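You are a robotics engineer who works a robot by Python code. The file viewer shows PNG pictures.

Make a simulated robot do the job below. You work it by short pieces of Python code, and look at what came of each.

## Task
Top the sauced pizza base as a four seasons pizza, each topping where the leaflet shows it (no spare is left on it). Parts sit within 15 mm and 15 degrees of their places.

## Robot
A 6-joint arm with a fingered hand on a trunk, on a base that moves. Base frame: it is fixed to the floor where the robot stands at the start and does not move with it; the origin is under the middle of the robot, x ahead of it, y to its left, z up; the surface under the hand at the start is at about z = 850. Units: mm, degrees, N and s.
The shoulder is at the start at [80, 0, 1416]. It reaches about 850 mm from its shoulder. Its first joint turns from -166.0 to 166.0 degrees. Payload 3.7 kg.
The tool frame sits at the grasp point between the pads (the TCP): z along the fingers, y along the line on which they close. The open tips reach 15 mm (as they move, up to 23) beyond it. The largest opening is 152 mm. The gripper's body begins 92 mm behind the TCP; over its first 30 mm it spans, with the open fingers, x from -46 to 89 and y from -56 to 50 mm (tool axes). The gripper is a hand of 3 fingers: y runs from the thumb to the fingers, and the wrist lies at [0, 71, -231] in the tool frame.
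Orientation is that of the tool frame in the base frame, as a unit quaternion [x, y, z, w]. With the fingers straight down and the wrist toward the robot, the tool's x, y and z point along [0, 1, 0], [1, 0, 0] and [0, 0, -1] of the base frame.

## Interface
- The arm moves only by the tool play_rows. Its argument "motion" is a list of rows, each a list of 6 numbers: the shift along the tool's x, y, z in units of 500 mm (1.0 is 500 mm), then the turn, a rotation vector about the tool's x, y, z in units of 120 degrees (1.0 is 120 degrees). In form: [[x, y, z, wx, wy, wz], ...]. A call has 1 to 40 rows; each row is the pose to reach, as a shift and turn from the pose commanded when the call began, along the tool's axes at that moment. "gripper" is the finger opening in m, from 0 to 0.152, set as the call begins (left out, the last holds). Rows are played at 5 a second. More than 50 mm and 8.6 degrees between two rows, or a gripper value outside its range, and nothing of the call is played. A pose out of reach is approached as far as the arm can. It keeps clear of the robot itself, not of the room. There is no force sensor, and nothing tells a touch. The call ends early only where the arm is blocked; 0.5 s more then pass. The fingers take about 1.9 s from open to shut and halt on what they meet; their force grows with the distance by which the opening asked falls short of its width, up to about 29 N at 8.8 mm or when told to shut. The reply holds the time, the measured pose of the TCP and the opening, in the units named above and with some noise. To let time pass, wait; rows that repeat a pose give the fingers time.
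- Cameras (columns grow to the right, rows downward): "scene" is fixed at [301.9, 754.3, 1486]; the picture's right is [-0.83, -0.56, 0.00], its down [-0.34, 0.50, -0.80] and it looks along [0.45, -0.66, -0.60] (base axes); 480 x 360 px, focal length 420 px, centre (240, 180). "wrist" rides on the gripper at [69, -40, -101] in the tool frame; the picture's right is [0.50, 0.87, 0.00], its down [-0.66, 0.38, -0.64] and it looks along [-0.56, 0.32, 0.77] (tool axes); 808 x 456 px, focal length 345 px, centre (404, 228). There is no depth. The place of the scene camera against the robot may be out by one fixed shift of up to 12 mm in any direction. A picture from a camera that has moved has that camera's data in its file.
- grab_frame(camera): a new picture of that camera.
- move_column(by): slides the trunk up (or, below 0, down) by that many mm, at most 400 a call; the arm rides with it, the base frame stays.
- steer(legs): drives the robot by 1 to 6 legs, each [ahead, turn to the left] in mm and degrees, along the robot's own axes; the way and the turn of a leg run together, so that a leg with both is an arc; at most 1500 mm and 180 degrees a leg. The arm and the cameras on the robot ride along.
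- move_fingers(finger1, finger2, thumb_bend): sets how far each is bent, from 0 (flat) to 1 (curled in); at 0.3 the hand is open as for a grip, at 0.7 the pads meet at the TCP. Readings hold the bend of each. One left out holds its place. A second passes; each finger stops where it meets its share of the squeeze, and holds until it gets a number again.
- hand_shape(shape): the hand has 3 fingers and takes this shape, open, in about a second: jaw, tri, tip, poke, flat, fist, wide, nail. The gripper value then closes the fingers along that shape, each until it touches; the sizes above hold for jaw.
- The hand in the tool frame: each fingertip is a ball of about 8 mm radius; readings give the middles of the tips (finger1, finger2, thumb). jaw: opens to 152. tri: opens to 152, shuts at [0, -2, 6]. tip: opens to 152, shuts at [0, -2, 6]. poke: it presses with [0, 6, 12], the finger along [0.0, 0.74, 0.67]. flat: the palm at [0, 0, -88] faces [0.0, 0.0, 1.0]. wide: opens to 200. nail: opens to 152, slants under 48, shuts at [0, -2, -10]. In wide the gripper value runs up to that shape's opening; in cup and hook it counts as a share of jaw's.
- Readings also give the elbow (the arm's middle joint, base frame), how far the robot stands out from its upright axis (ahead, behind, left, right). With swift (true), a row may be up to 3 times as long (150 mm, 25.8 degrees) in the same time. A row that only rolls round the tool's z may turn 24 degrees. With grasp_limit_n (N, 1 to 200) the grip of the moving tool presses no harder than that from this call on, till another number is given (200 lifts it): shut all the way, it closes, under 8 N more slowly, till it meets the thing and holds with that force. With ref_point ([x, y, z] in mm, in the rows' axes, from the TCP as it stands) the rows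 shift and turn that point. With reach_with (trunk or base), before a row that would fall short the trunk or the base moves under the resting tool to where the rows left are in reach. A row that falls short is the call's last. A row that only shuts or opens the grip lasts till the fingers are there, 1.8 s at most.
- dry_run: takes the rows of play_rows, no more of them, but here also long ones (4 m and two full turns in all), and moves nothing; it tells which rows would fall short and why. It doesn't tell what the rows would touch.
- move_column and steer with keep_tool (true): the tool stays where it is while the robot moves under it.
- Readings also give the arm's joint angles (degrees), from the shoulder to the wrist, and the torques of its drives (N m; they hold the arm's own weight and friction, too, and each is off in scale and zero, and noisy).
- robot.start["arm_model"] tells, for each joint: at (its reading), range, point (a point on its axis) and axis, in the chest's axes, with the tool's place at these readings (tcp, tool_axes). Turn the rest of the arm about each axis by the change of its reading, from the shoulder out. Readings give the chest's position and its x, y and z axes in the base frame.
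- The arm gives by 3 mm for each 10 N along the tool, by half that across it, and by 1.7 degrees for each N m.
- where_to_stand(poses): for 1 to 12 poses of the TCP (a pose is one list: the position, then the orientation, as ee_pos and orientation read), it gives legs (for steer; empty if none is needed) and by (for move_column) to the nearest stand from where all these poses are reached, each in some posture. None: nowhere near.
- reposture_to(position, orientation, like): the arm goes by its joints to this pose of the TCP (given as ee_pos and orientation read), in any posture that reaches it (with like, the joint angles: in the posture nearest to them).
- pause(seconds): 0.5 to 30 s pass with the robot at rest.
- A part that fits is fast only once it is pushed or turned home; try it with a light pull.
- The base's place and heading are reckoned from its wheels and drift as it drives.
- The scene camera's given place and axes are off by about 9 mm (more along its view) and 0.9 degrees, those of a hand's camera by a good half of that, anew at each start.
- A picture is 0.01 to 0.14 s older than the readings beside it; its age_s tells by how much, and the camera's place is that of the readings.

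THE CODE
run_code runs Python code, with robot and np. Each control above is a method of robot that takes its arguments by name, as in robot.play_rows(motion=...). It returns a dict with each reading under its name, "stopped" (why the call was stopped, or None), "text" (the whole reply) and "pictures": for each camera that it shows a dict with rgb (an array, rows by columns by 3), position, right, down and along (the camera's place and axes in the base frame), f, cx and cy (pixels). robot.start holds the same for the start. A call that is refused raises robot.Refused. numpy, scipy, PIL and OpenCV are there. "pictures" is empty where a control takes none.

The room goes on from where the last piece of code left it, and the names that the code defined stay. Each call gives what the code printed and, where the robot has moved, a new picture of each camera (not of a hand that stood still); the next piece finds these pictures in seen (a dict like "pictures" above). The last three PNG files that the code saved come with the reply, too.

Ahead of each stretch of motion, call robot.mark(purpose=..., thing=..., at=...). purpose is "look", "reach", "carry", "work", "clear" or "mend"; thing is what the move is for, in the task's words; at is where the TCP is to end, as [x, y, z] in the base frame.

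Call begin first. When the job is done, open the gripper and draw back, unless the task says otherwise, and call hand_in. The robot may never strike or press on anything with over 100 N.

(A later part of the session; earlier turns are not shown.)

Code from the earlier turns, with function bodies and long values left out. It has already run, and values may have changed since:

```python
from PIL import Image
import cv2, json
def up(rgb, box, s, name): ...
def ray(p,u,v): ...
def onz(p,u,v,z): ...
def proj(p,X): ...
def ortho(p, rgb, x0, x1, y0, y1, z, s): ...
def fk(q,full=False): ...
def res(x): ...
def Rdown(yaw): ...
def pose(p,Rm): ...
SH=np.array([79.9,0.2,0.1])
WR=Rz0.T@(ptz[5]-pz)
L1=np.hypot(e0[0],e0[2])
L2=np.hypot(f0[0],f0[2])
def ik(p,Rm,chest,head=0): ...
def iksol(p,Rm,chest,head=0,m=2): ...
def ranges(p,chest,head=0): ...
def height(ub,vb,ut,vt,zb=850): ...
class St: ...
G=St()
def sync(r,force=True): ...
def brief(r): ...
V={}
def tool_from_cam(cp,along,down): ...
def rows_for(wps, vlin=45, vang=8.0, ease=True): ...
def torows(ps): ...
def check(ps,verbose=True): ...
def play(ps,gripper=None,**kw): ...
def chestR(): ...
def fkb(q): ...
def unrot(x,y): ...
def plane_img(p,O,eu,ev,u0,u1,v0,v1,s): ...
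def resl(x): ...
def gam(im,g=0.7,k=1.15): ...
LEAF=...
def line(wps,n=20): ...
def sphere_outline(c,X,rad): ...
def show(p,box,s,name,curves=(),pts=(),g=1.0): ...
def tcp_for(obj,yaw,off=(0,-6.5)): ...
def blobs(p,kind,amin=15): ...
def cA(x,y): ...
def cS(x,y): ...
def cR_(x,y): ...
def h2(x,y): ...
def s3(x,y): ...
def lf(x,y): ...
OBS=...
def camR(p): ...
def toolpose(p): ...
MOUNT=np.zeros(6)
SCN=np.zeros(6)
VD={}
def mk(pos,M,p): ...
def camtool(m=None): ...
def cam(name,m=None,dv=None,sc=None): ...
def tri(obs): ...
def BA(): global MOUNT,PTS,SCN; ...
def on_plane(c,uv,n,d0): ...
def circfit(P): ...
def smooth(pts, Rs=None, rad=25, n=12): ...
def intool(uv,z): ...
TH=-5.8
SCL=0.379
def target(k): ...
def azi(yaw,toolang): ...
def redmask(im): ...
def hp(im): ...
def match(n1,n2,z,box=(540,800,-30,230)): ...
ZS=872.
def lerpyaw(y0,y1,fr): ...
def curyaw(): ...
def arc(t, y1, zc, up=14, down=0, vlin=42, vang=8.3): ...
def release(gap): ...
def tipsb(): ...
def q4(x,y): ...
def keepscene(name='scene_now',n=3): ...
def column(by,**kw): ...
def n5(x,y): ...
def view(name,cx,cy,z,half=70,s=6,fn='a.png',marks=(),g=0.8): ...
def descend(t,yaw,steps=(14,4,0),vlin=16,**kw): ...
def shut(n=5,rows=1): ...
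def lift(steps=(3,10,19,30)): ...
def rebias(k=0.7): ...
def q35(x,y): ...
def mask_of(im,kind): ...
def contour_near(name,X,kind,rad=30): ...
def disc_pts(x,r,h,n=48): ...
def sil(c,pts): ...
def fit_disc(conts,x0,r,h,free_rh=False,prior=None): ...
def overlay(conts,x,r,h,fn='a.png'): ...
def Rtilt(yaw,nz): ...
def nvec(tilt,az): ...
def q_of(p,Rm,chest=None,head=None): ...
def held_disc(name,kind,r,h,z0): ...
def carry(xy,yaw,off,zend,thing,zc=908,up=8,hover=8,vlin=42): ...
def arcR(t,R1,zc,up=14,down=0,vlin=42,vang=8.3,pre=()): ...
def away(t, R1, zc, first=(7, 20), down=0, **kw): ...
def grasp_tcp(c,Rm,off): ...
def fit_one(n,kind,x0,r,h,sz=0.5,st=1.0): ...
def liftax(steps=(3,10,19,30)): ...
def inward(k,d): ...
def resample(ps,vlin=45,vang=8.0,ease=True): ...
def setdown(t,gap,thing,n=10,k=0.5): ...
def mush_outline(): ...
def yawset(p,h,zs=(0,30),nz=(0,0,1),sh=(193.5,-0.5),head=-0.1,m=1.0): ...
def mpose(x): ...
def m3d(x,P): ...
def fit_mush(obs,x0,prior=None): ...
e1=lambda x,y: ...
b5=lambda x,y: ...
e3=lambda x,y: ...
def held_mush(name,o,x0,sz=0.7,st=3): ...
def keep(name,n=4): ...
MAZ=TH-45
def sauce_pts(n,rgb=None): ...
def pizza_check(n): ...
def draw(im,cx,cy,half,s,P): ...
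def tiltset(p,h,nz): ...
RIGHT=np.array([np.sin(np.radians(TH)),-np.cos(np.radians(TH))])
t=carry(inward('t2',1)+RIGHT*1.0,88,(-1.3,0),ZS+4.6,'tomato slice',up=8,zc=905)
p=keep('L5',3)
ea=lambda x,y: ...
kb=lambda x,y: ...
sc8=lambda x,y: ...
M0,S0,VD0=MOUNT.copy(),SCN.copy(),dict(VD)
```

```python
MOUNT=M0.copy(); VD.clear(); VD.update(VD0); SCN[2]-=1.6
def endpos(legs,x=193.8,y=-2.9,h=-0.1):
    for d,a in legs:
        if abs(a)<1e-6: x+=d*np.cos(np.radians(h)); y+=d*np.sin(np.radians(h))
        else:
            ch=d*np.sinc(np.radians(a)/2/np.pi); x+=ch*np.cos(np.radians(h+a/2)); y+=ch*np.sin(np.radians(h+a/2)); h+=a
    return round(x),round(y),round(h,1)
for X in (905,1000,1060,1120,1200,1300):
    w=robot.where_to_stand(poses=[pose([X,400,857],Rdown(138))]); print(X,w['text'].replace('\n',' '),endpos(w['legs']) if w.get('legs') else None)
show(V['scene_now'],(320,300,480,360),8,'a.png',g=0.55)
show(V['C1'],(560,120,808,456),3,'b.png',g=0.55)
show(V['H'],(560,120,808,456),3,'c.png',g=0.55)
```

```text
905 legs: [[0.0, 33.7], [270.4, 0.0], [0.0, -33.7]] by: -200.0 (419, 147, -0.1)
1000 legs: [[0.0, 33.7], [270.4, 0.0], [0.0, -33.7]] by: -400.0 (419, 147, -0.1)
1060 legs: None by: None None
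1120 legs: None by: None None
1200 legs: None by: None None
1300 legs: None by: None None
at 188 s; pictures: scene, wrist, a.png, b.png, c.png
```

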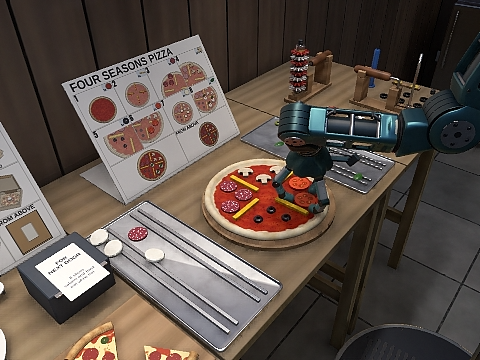

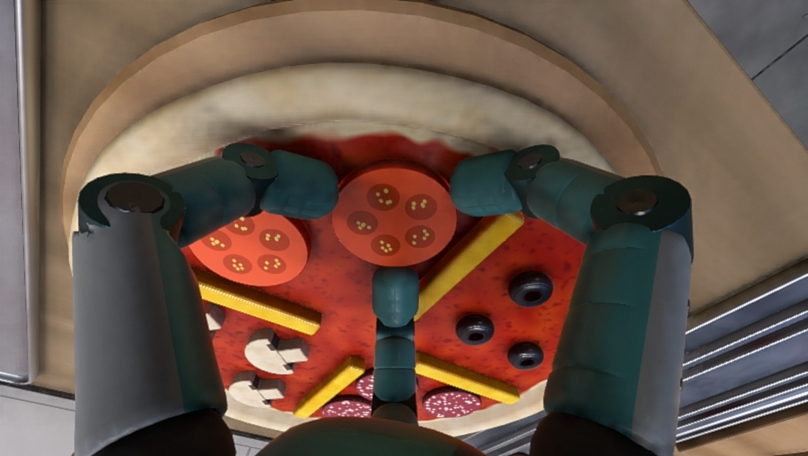

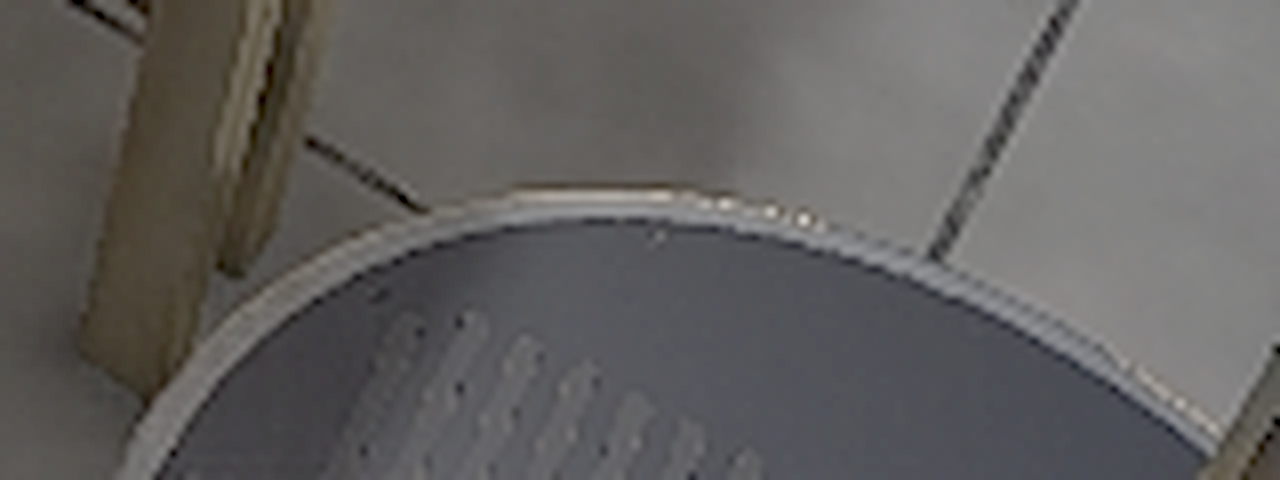

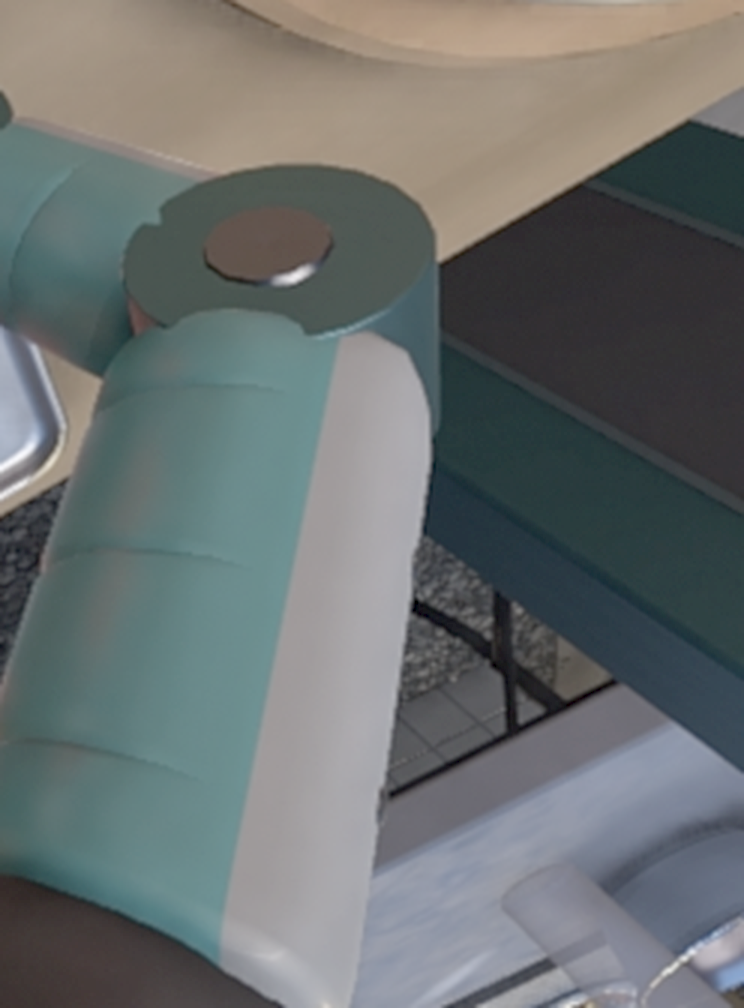

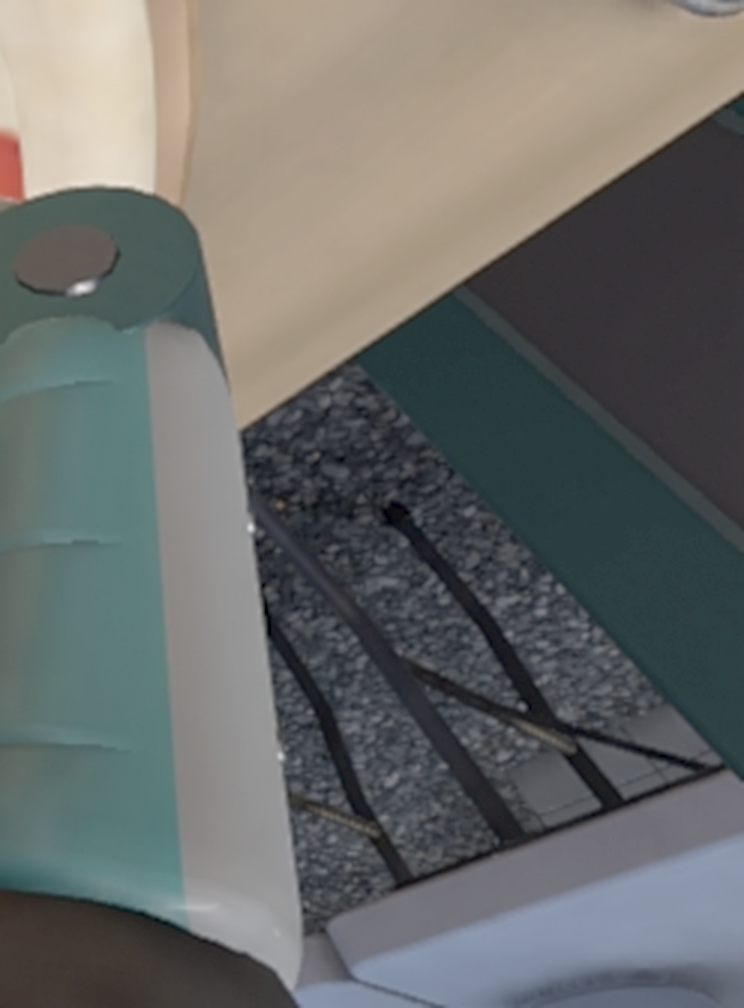

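```python
import inspect
robot.mark(purpose='clear',thing='tomato slice',at=(G.p+[0,0,45]).round(0).tolist())
r=lift((2,7,20,38,45))
keep('M0'); keepscene()
pizza_check('M0')
view('M0',640,70,876,half=110,s=4,fn='a.png',marks=[(*target('t1'),24.5),(*target('t2'),24.5),(*target('c'),20.5)])
Image.fromarray(V['scene_now']['rgb']).resize((1440,1080),Image.LANCZOS).save('b.png')
```

```text
t 189.4 stopped None pos [590.6, 76.0, 918.5] yaw 88.3 z [ 0.  0. -1.] gap 53.4 bend [0.59, 0.59, 0.47] 
   tips [[29.8, 17.2, -6.9], [-30.6, 17.3, -6.6], [-0.3, -34.7, -5.9]] q [-24.8, 9.0, 0.0, 92.1, -39.6, -115.3, -76.5] chest [192.9, -1.6, 1467.1]
   err [ 1.   1.8 -3.1] 0.3 deg
pizza [673.  103.7] 605
at 189 s; pictures: scene, wrist, a.png, b.png
```

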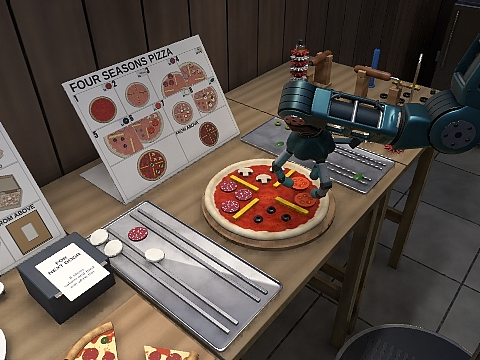

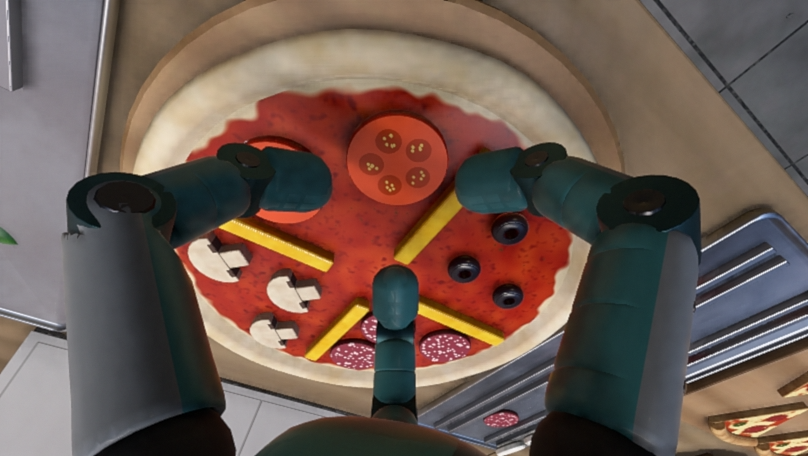

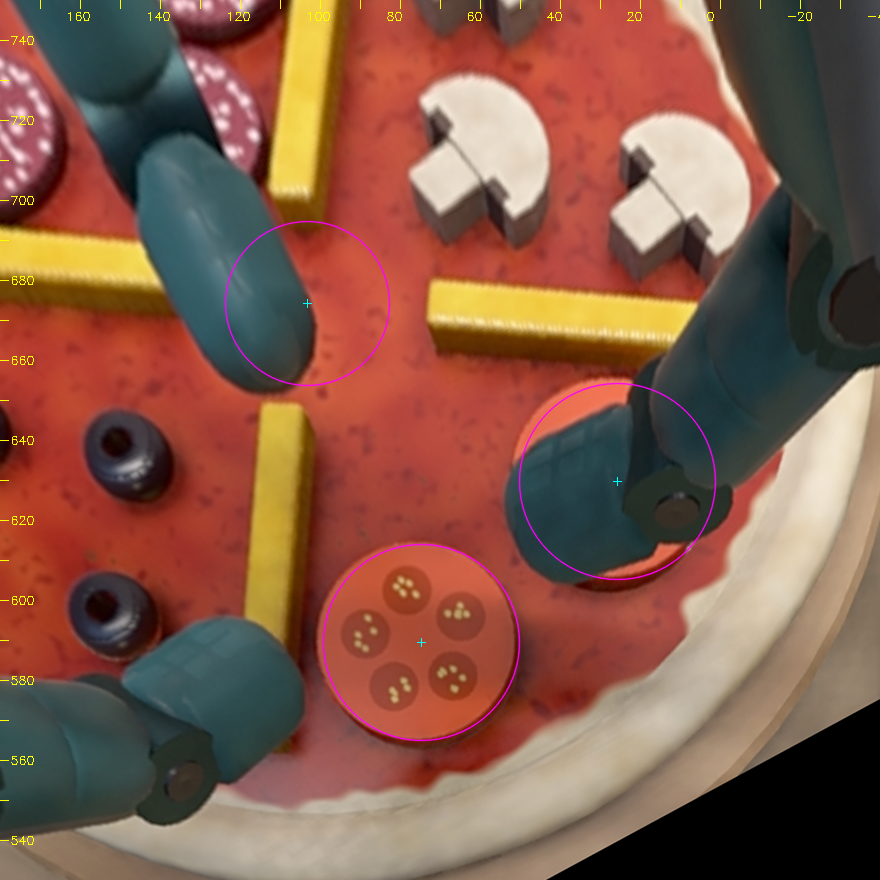

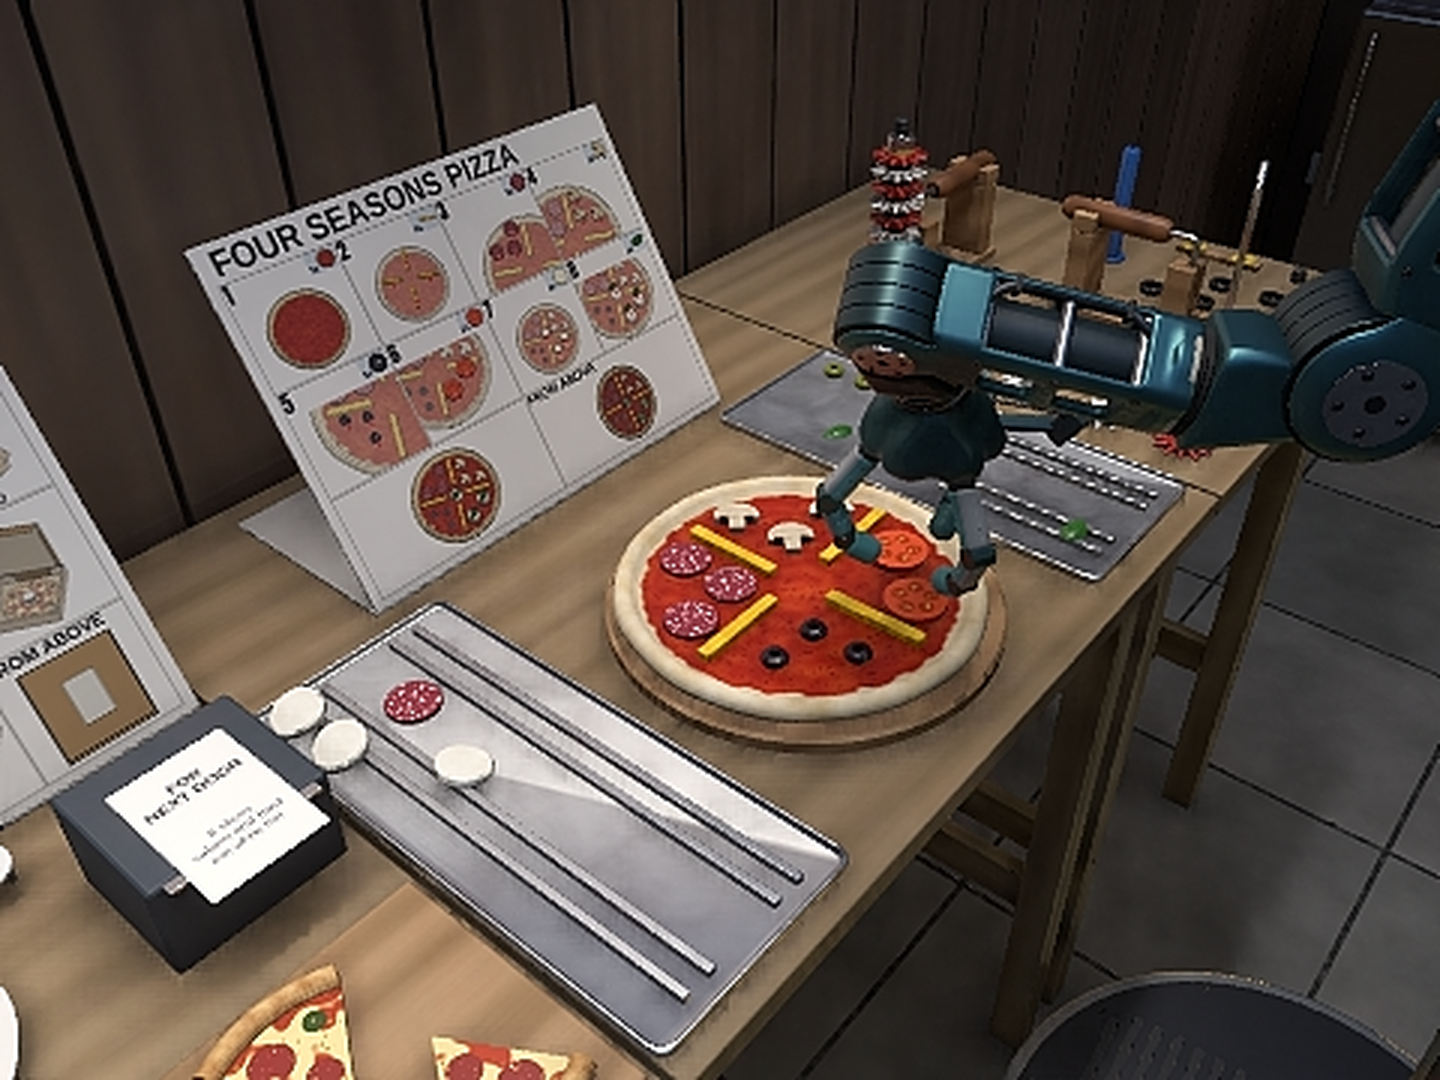

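```python
import os
print([f for f in os.listdir('.') if f.endswith('.png')])
print(LEAF, SCL, MAZ)
for n in ['leaf1','C1','H']:
    print(n, V[n]['position'].round(0), V[n]['along'].round(2))
ims=[np.array(Image.fromarray(V[n]['rgb']).resize((1616,912),Image.LANCZOS)) for n in ['leaf1','C1','H']]
Image.fromarray(ims[0]).save('a.png');Image.fromarray(gam(ims[1],0.7,1.0)).save('b.png');Image.fromarray(gam(ims[2],0.7,1.0)).save('c.png')
```

```text
['l1.png', 'leaf.png', 'trayR.png', 'under.png', 'ortho.png', 'a.png', 'c.png', 'scene3.png', 'above.png', 'panels.png', 'trayL.png', 'b.png']
{'pF': (498, 383), 'pN': (498, 770), 'pL': (303, 574), 'pR': (692, 574), 's1': (406, 340), 's2': (397, 471), 's3': (265, 481), 'm1': (588, 345), 'm2': (598, 477), 'm3': (732, 488), 'o1': (281, 677), 'o2': (390, 686), 'o3': (401, 796), 't1': (713, 671), 't2': (595, 790), 'c': (498, 575)} 0.379 -50.8
leaf1 [ 738.   56. 1074.] [ 0.93 -0.1  -0.34]
C1 [722. 333. 995.] [-0.53  0.19 -0.82]
H [ 691.  -28. 1006.] [-0.27  0.58 -0.76]
at 189 s; pictures: a.png, b.png, c.png
```

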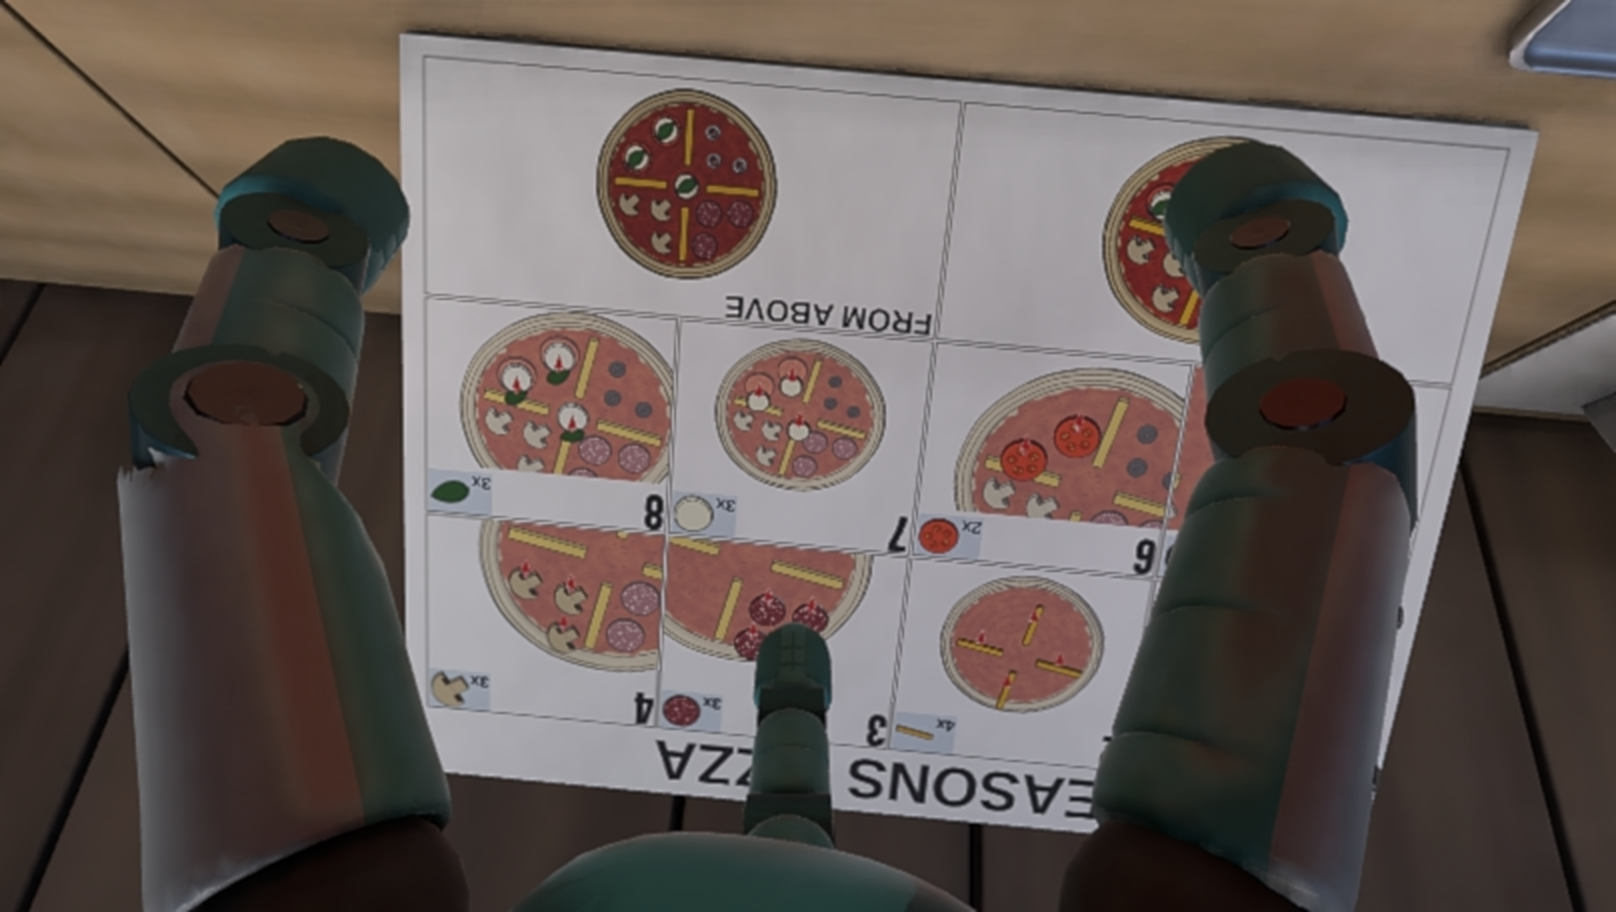

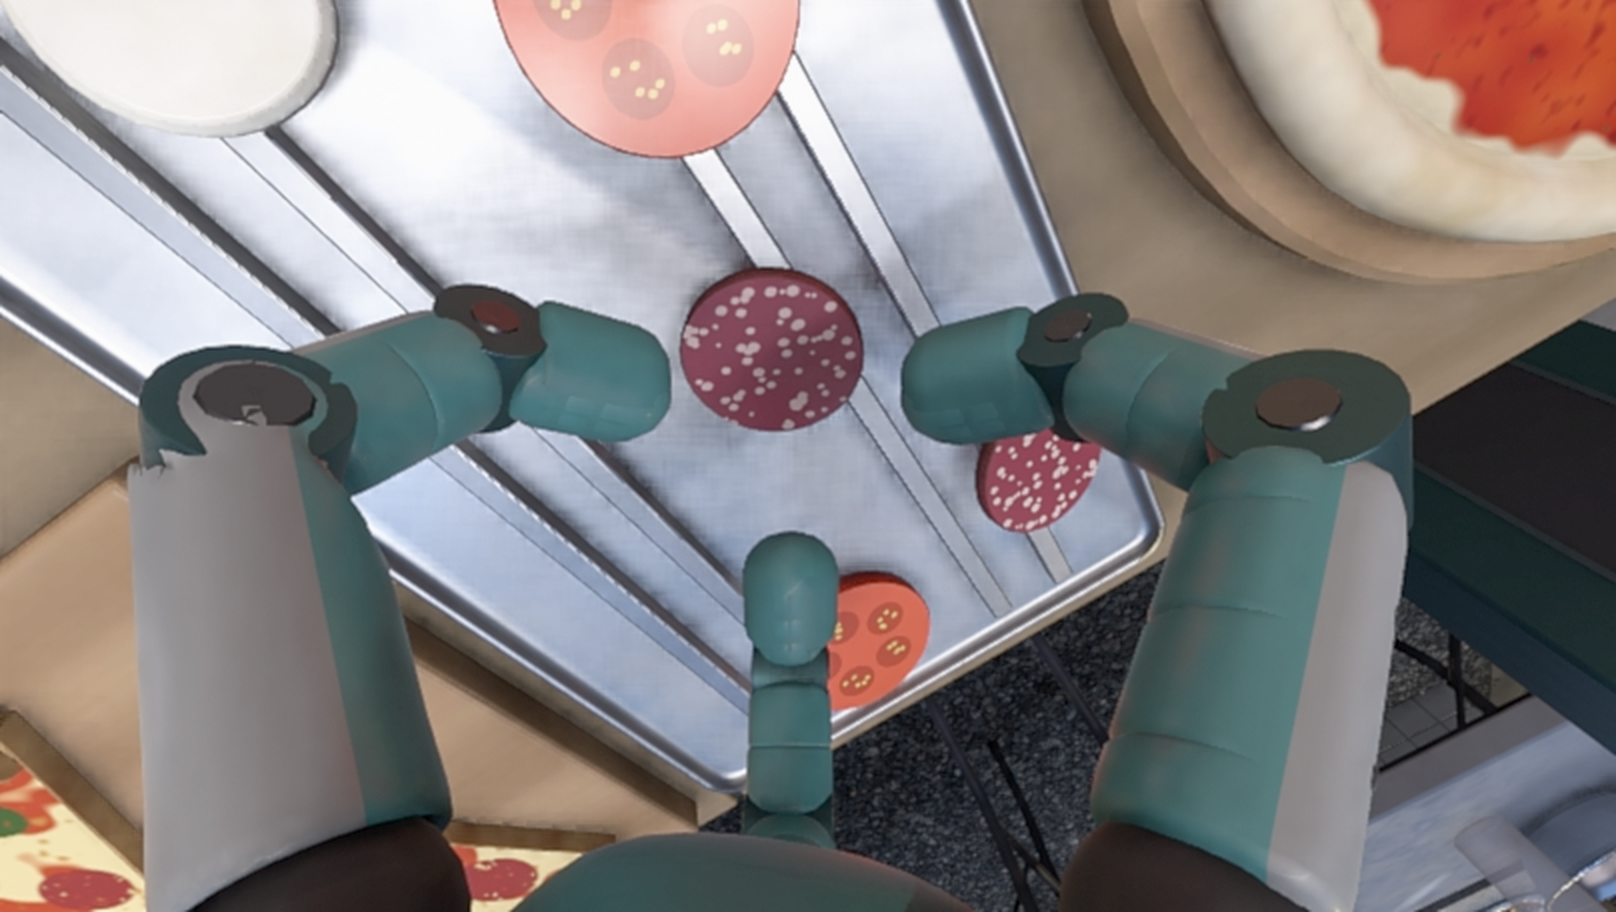

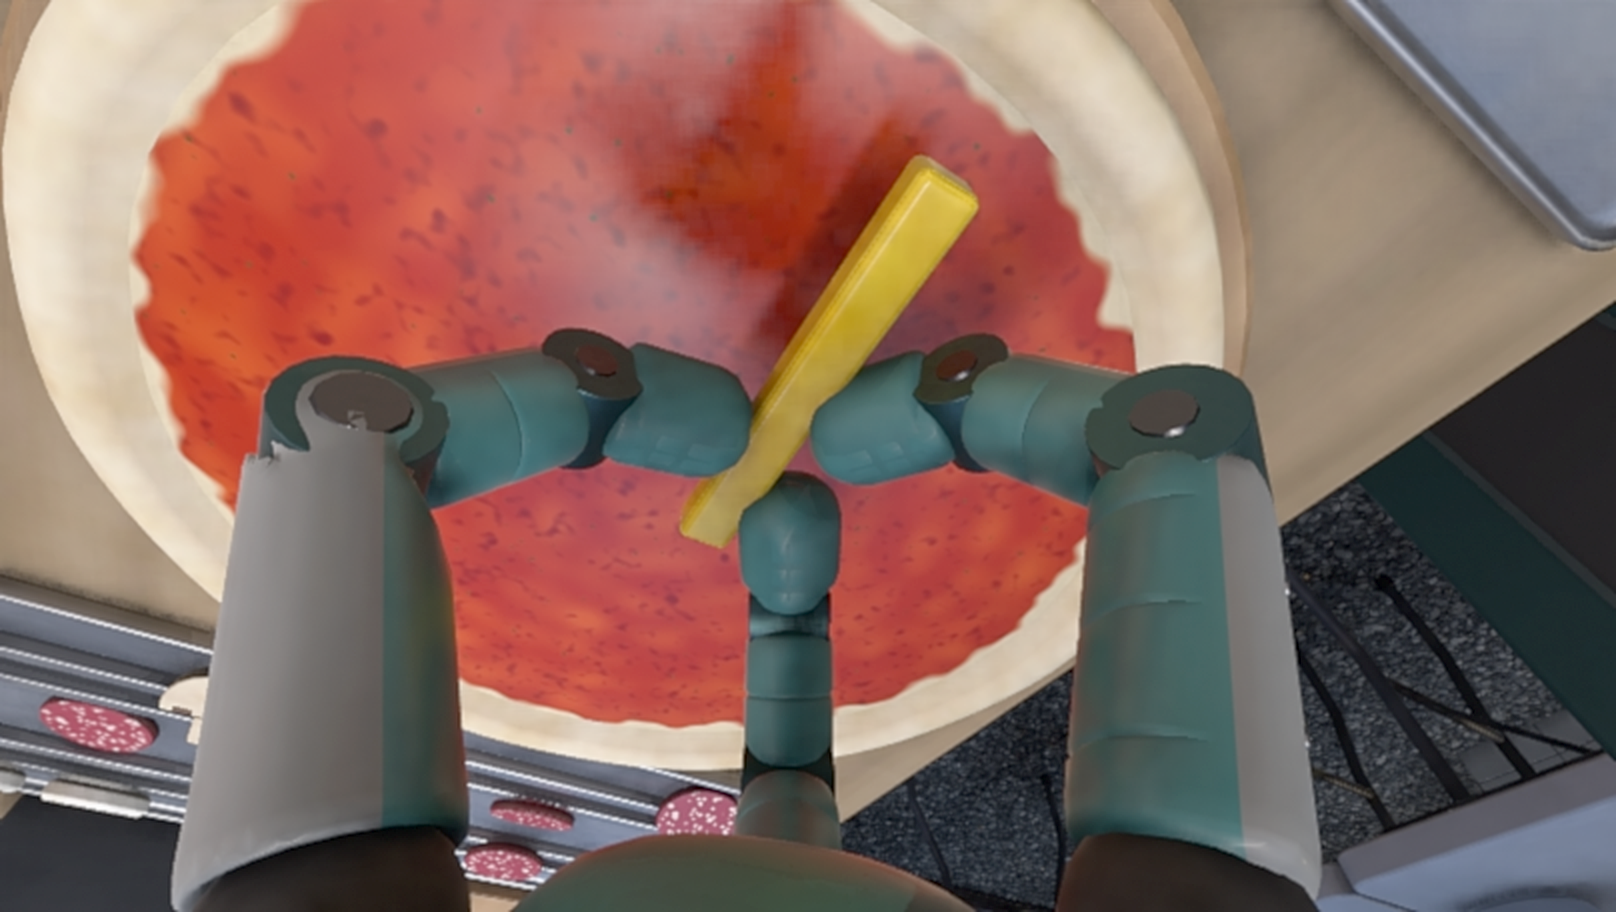

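```python
out=[]
for n,p in V.items():
    if n.startswith('scene') or n in('start','drive','leaf1'): continue
    try: c=cam(n)
    except Exception as e: continue
    pts=np.array([[194,-3,z] for z in (300,450,600,750,900)],float)
    d=(pts-c['position'])@c['along']; uv=proj(c,pts)
    vis=(d>0)&(uv[:,0]>0)&(uv[:,0]<808)&(uv[:,1]>0)&(uv[:,1]<456)
    if vis.sum()>=2: out.append((n,c['position'].round(0).tolist(),uv[vis].round(0).tolist()))
for o in out: print(o)
```

```text
('H', [690.0, -34.0, 1012.0], [[619.0, 93.0], [662.0, 124.0], [725.0, 169.0]])
('I', [692.0, -33.0, 980.0], [[630.0, 98.0], [676.0, 130.0], [746.0, 180.0]])
('J', [692.0, -33.0, 980.0], [[630.0, 97.0], [676.0, 130.0], [747.0, 180.0]])
('A1', [816.0, -234.0, 1141.0], [[723.0, 4.0], [785.0, 16.0]])
('A5', [709.0, 88.0, 988.0], [[689.0, 41.0], [754.0, 64.0]])
('C1', [725.0, 329.0, 1003.0], [[590.0, 121.0], [640.0, 141.0], [712.0, 171.0]])
('C2', [727.0, 325.0, 974.0], [[599.0, 125.0], [653.0, 147.0], [731.0, 180.0]])
('C3', [727.0, 332.0, 1004.0], [[593.0, 119.0], [643.0, 140.0], [716.0, 169.0]])
('C4', [752.0, 114.0, 992.0], [[709.0, 49.0], [777.0, 73.0]])
('C5', [753.0, 110.0, 984.0], [[708.0, 55.0], [776.0, 80.0]])
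('E4', [791.0, -22.0, 994.0], [[658.0, 119.0], [707.0, 154.0], [780.0, 204.0]])
('E5', [791.0, -19.0, 985.0], [[663.0, 120.0], [713.0, 155.0], [788.0, 207.0]])
('F0', [792.0, -20.0, 1103.0], [[633.0, 100.0], [672.0, 127.0], [726.0, 165.0]])
('F1', [720.0, -196.0, 991.0], [[698.0, 55.0], [762.0, 81.0]])
('F2', [721.0, -195.0, 963.0], [[710.0, 59.0], [780.0, 87.0]])
('F3', [721.0, -195.0, 993.0], [[698.0, 55.0], [763.0, 81.0]])
('G1', [632.0, -194.0, 998.0], [[624.0, 85.0], [669.0, 115.0], [738.0, 160.0]])
('G2', [635.0, -197.0, 970.0], [[630.0, 94.0], [678.0, 127.0], [751.0, 177.0]])
('G3', [635.0, -197.0, 999.0], [[623.0, 90.0], [667.0, 120.0], [734.0, 166.0]])
('H1', [683.0, -186.0, 995.0], [[665.0, 68.0], [721.0, 95.0], [807.0, 138.0]])
('H2', [681.0, -185.0, 964.0], [[674.0, 72.0], [734.0, 102.0]])
('H3', [680.0, -185.0, 992.0], [[665.0, 67.0], [721.0, 94.0], [808.0, 137.0]])
('I1', [670.0, -219.0, 991.0], [[665.0, 67.0], [722.0, 95.0]])
('I3', [666.0, -220.0, 992.0], [[663.0, 67.0], [719.0, 95.0], [806.0, 138.0]])
at 189 s; pictures: none, as the robot has not moved
```

View under.png

```text
The path under.png is not an absolute path, it should start with `/`. Maybe you meant /under.png?
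```

```python
print(os.getcwd())
names=['C1','C3','H','F0','G1','E4']
tiles=[]
for n in names:
    im=gam(V[n]['rgb'],0.6,1.0)[80:456,600:808]
    im=np.ascontiguousarray(cv2.resize(im,None,fx=2.5,fy=2.5,interpolation=cv2.INTER_CUBIC))
    cv2.putText(im,n,(5,20),0,0.7,(255,255,0),2); tiles.append(im)
Image.fromarray(np.hstack(tiles[:3])).save('a.png'); Image.fromarray(np.hstack(tiles[3:])).save('b.png')
Image.open('under.png').save('c.png')
```

```text
/workdir/runs/start0
at 189 s; pictures: a.png, b.png, c.png
```

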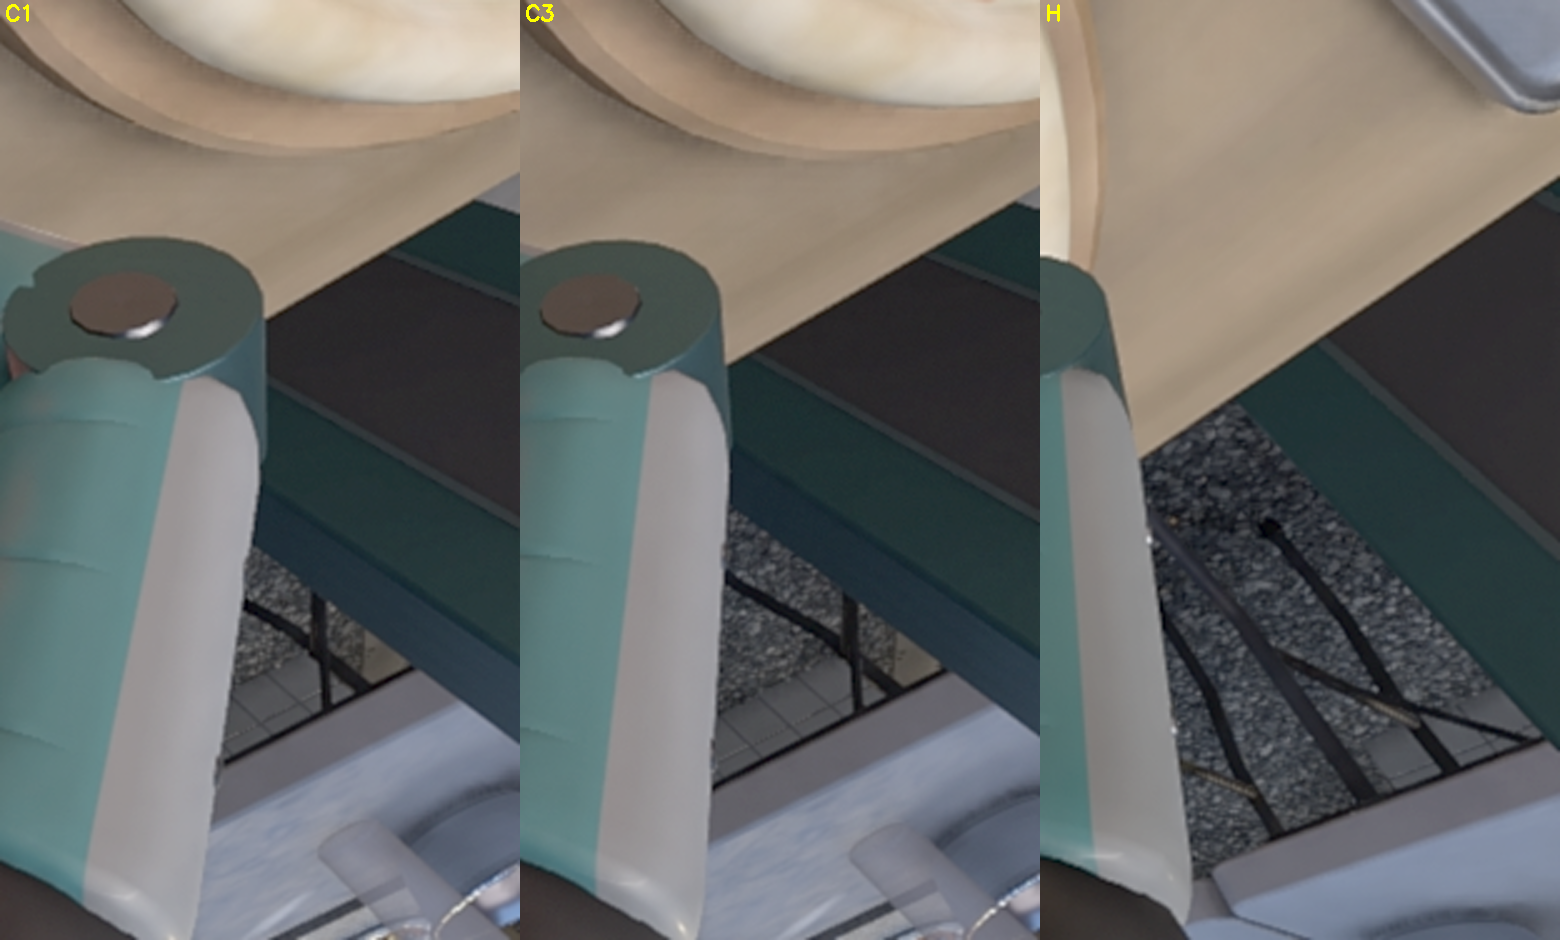

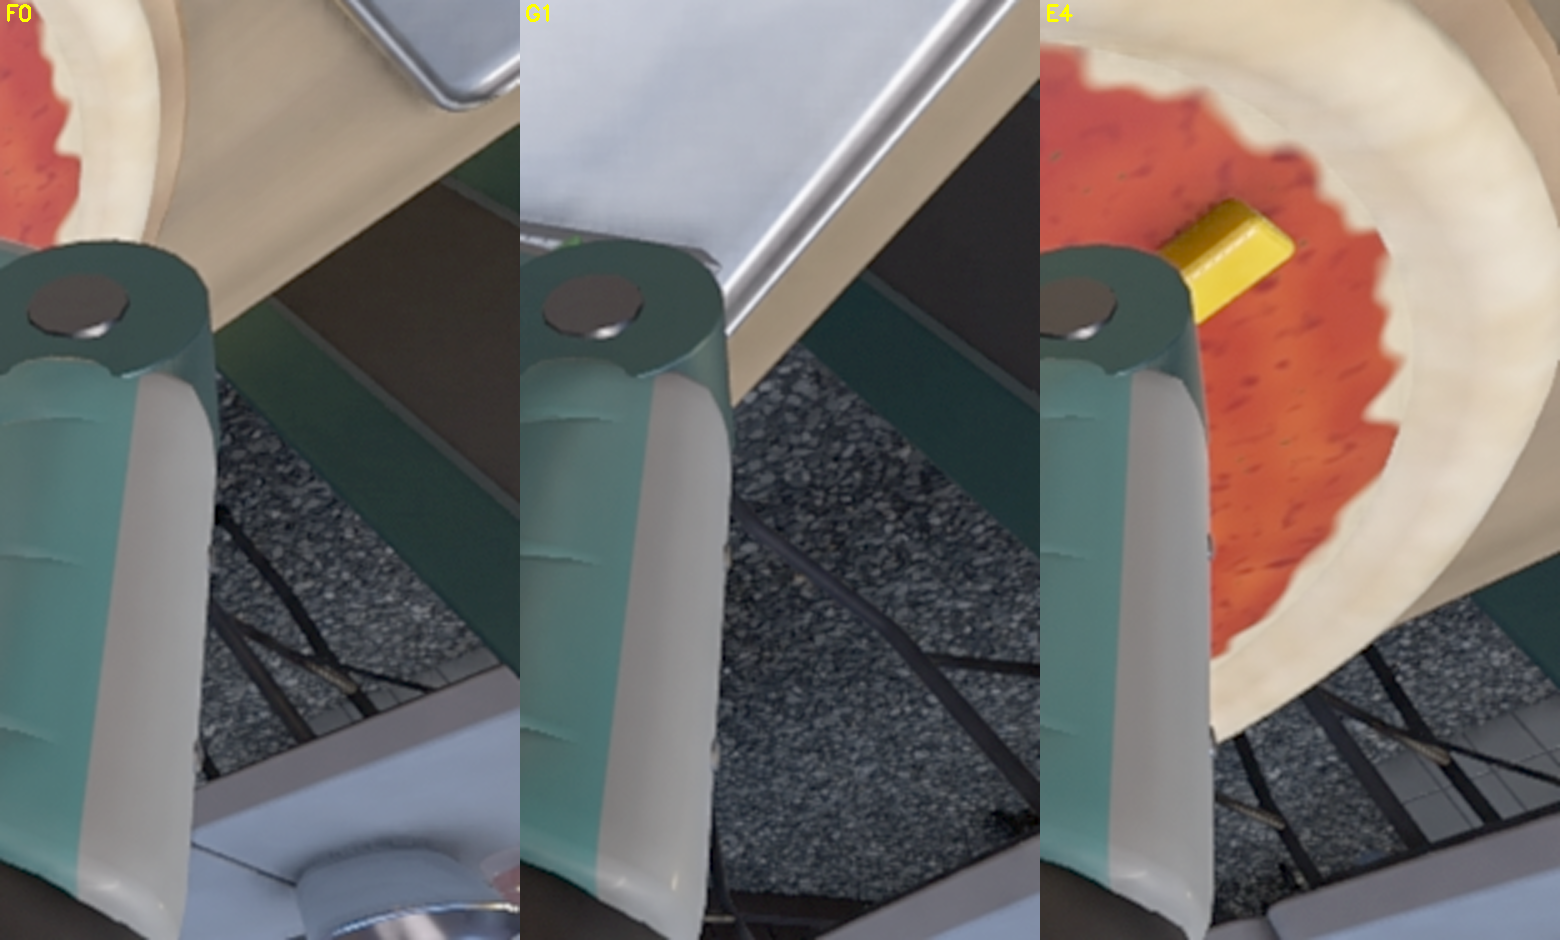

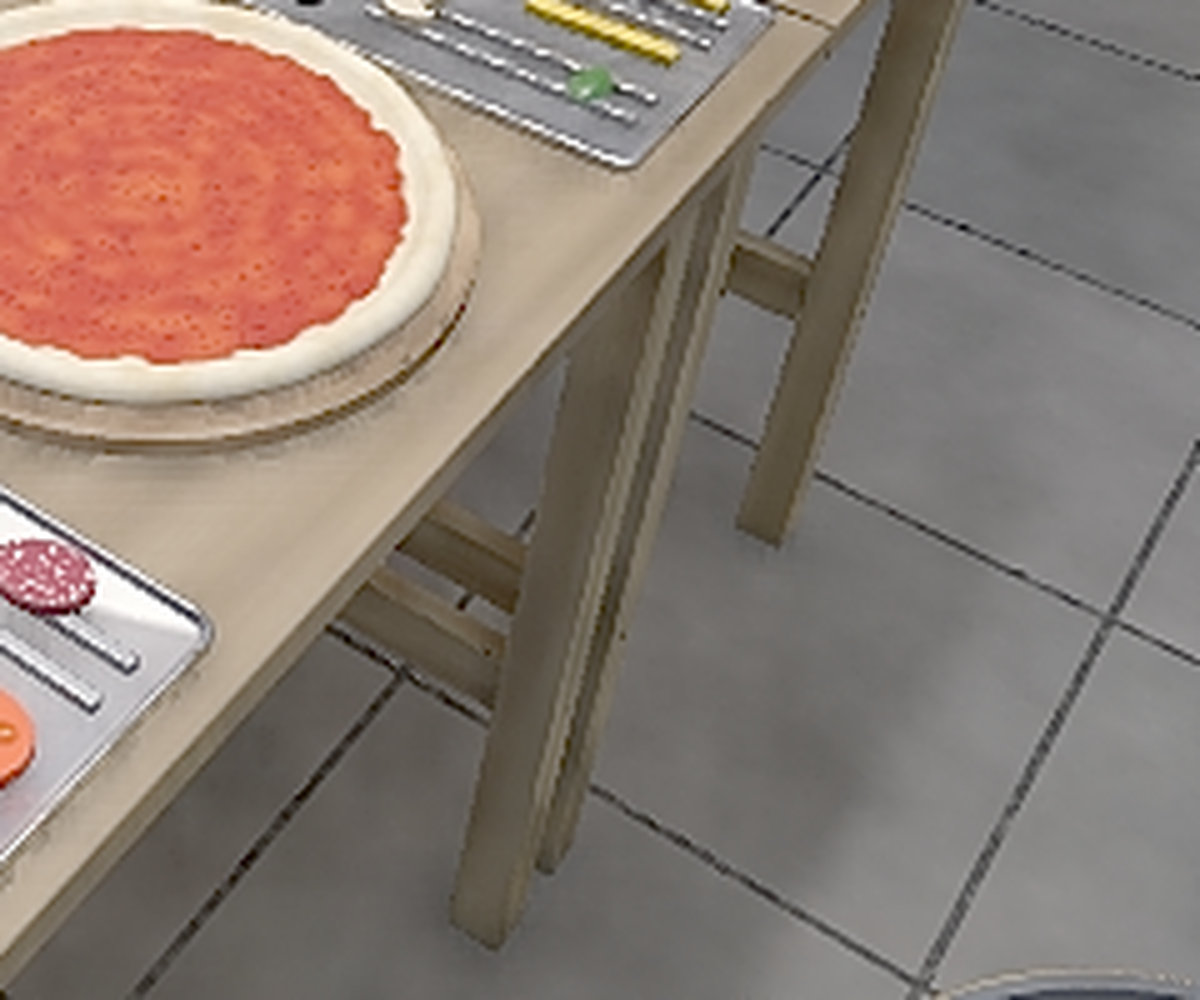

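```python
def tri2(obs):
    A=[];b=[]
    for n,u,v in obs:
        c=cam(n); d=ray(c,u,v)[:2]; d/=np.linalg.norm(d); nn=np.array([-d[1],d[0]]); A.append(nn); b.append(nn@c['position'][:2])
    A=np.array(A);b=np.array(b); x=np.linalg.lstsq(A,b,rcond=None)[0]; return x.round(1),(A@x-b).round(1)
print('rail',tri2([('C3',807.6,288.8),('H',807.6,307.2),('F0',807.6,286.8),('G1',807.6,246)]))
print('corner',tri2([('C3',807.6,348),('H',807.6,378),('F0',807.6,351),('G1',807.6,302)]))
c=cam('C3'); d=ray(c,807.6,373); 
for y in (80,90,100,110,120): print(y,(c['position']+d*(y-c['position'][1])/d[1]).round(0))
Image.fromarray(V['scene']['rgb']).resize((1440,1080),Image.LANCZOS).save('a.png')
print(robot.start['text'][:1500])
```

```text
rail (array([128.9,  61.4]), array([ 0.2,  1.5, -1.6,  0. ]))
corner (array([114.9, 118.1]), array([ 0.9, -1.6, -0.7,  1.6]))
80 [-90.  80. 800.]
90 [-58.  90. 808.]
100 [-26. 100. 816.]
110 [  7. 110. 824.]
120 [ 39. 120. 832.]
time: 0.0
ee_pos: [524.6, -291.3, 1068.6]
orientation: [0.707, 0.707, 0.0, -0.002]
finger_gap: 152.0
shape: jaw
bend: [0.3, 0.3, 0.3]
fingertips: [[73.2, 42.2, 6.3], [-72.8, 41.6, 6.0], [-0.4, -84.5, 6.1]]
joint angles: [29.5, 77.8, 0.0, 2.3, -20.4, -114.9, -32.4]
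joint torques: [-0.24, 15.54, 0.31, 3.09, -0.18, -0.42, 0.14]
elbow: [375.7, -167.9, 1375.0]
trunk travel left (down, up): [-776.0, 64.0]
robot x, y, heading: [2.1, 1.1, -0.3]
stands out: [657.0, 268.0, 304.0, 377.0]
chest position: [-1.1, -0.3, 1415.9]
chest axes: [[1.0, 0.0, 0.0], [0.0, 1.0, 0.0001], [0.0, -0.0001, 1.0]]
at 189 s; pictures: a.png
```

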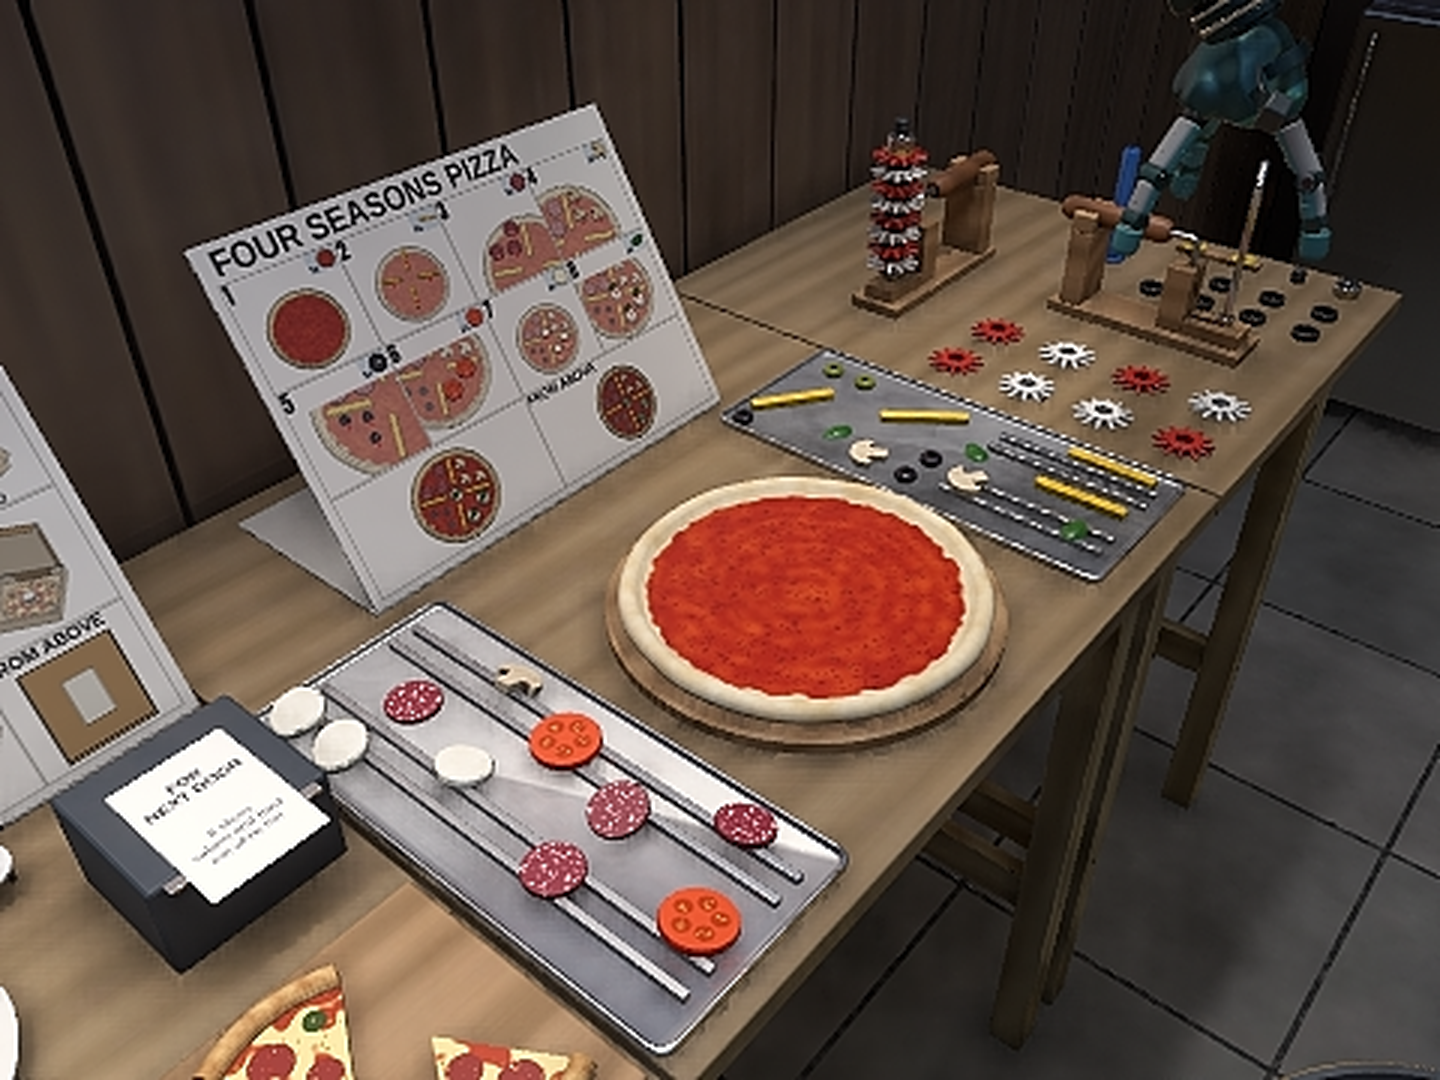

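```python
print(SH,WR,L1,L2)
for n,u,v in [('H',690,290),('H',645,285),('C3',690,310),('G1',690,280),('F0',688,285)]:
    print(n,onz(cam(n),u,v,0).round(0))
def ys(p,h,b,head,zs=(0,35),nz=(0,0,1),lo=-90,hi=300,st=6):
    ok=[y for y in range(lo,hi,st) if all(iksol(np.array(p,float)+[0,0,dz],Rtilt(y,nz),np.array([*b,h],float),head,1.5) is not None for dz in zs)]
    out=[]
    for y in ok:
        if out and y-out[-1][1]==st: out[-1][1]=y
        else: out.append([y,y])
    return out
PT={'mz1':(905,399,857),'mz2':(851,405,859),'mz3':(769,380,857),'t1':(630,26,881),'t2':(589.5,75,881),'c':(674,103,875),'b1':(774.5,-137,853),'b2':(651.5,-174.5,853),'b3':(530,-101,859)}
for b,head in [((343,173),45),((330,120),35),((360,130),35)]:
    for h in (1330,1400,1470):
        print(b,head,h)
        print('   ',{k:ys(p,h,b,head) for k,p in PT.items()})
```

```text
[79.9  0.2  0.1] [  -0.06416677   70.7343147  -230.63369923] 343.132779894565 264.0262198545903
H [-984.  512.    0.]
H [-774.  574.    0.]
C3 [-1466.  -238.     0.]
G1 [-648.  847.    0.]
F0 [-994.  508.    0.]
(343, 173) 45 1330
Traceback (most recent call last):
  File "code115", line 5, in <genexpr>
    ok=[y for y in range(lo,hi,st) if all(iksol(np.array(p,float)+[0,0,dz],Rtilt(y,nz),np.array([*b,h],float),head,1.5) is not None for dz in zs)]
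                                          ~~~~~^^^^^^^^^^^^^^^^^^^^^^^^^^^^^^^^^^^^^^^^^^^^^^^^^^^^^^^^^^^^^^^^^^^^^^^^
  File "code6", line 3, in iksol
    s=ik(p,Rm,chest,head)
  File "code5", line 17, in ik
    _,R0=fk(q);
         ~~^^^
  File "code3", line 10, in fk
    pts.append(Rm@PT[i]+t)
                  ~~^^^
KeyError: 0
at 189 s; pictures: none, as the robot has not moved
```

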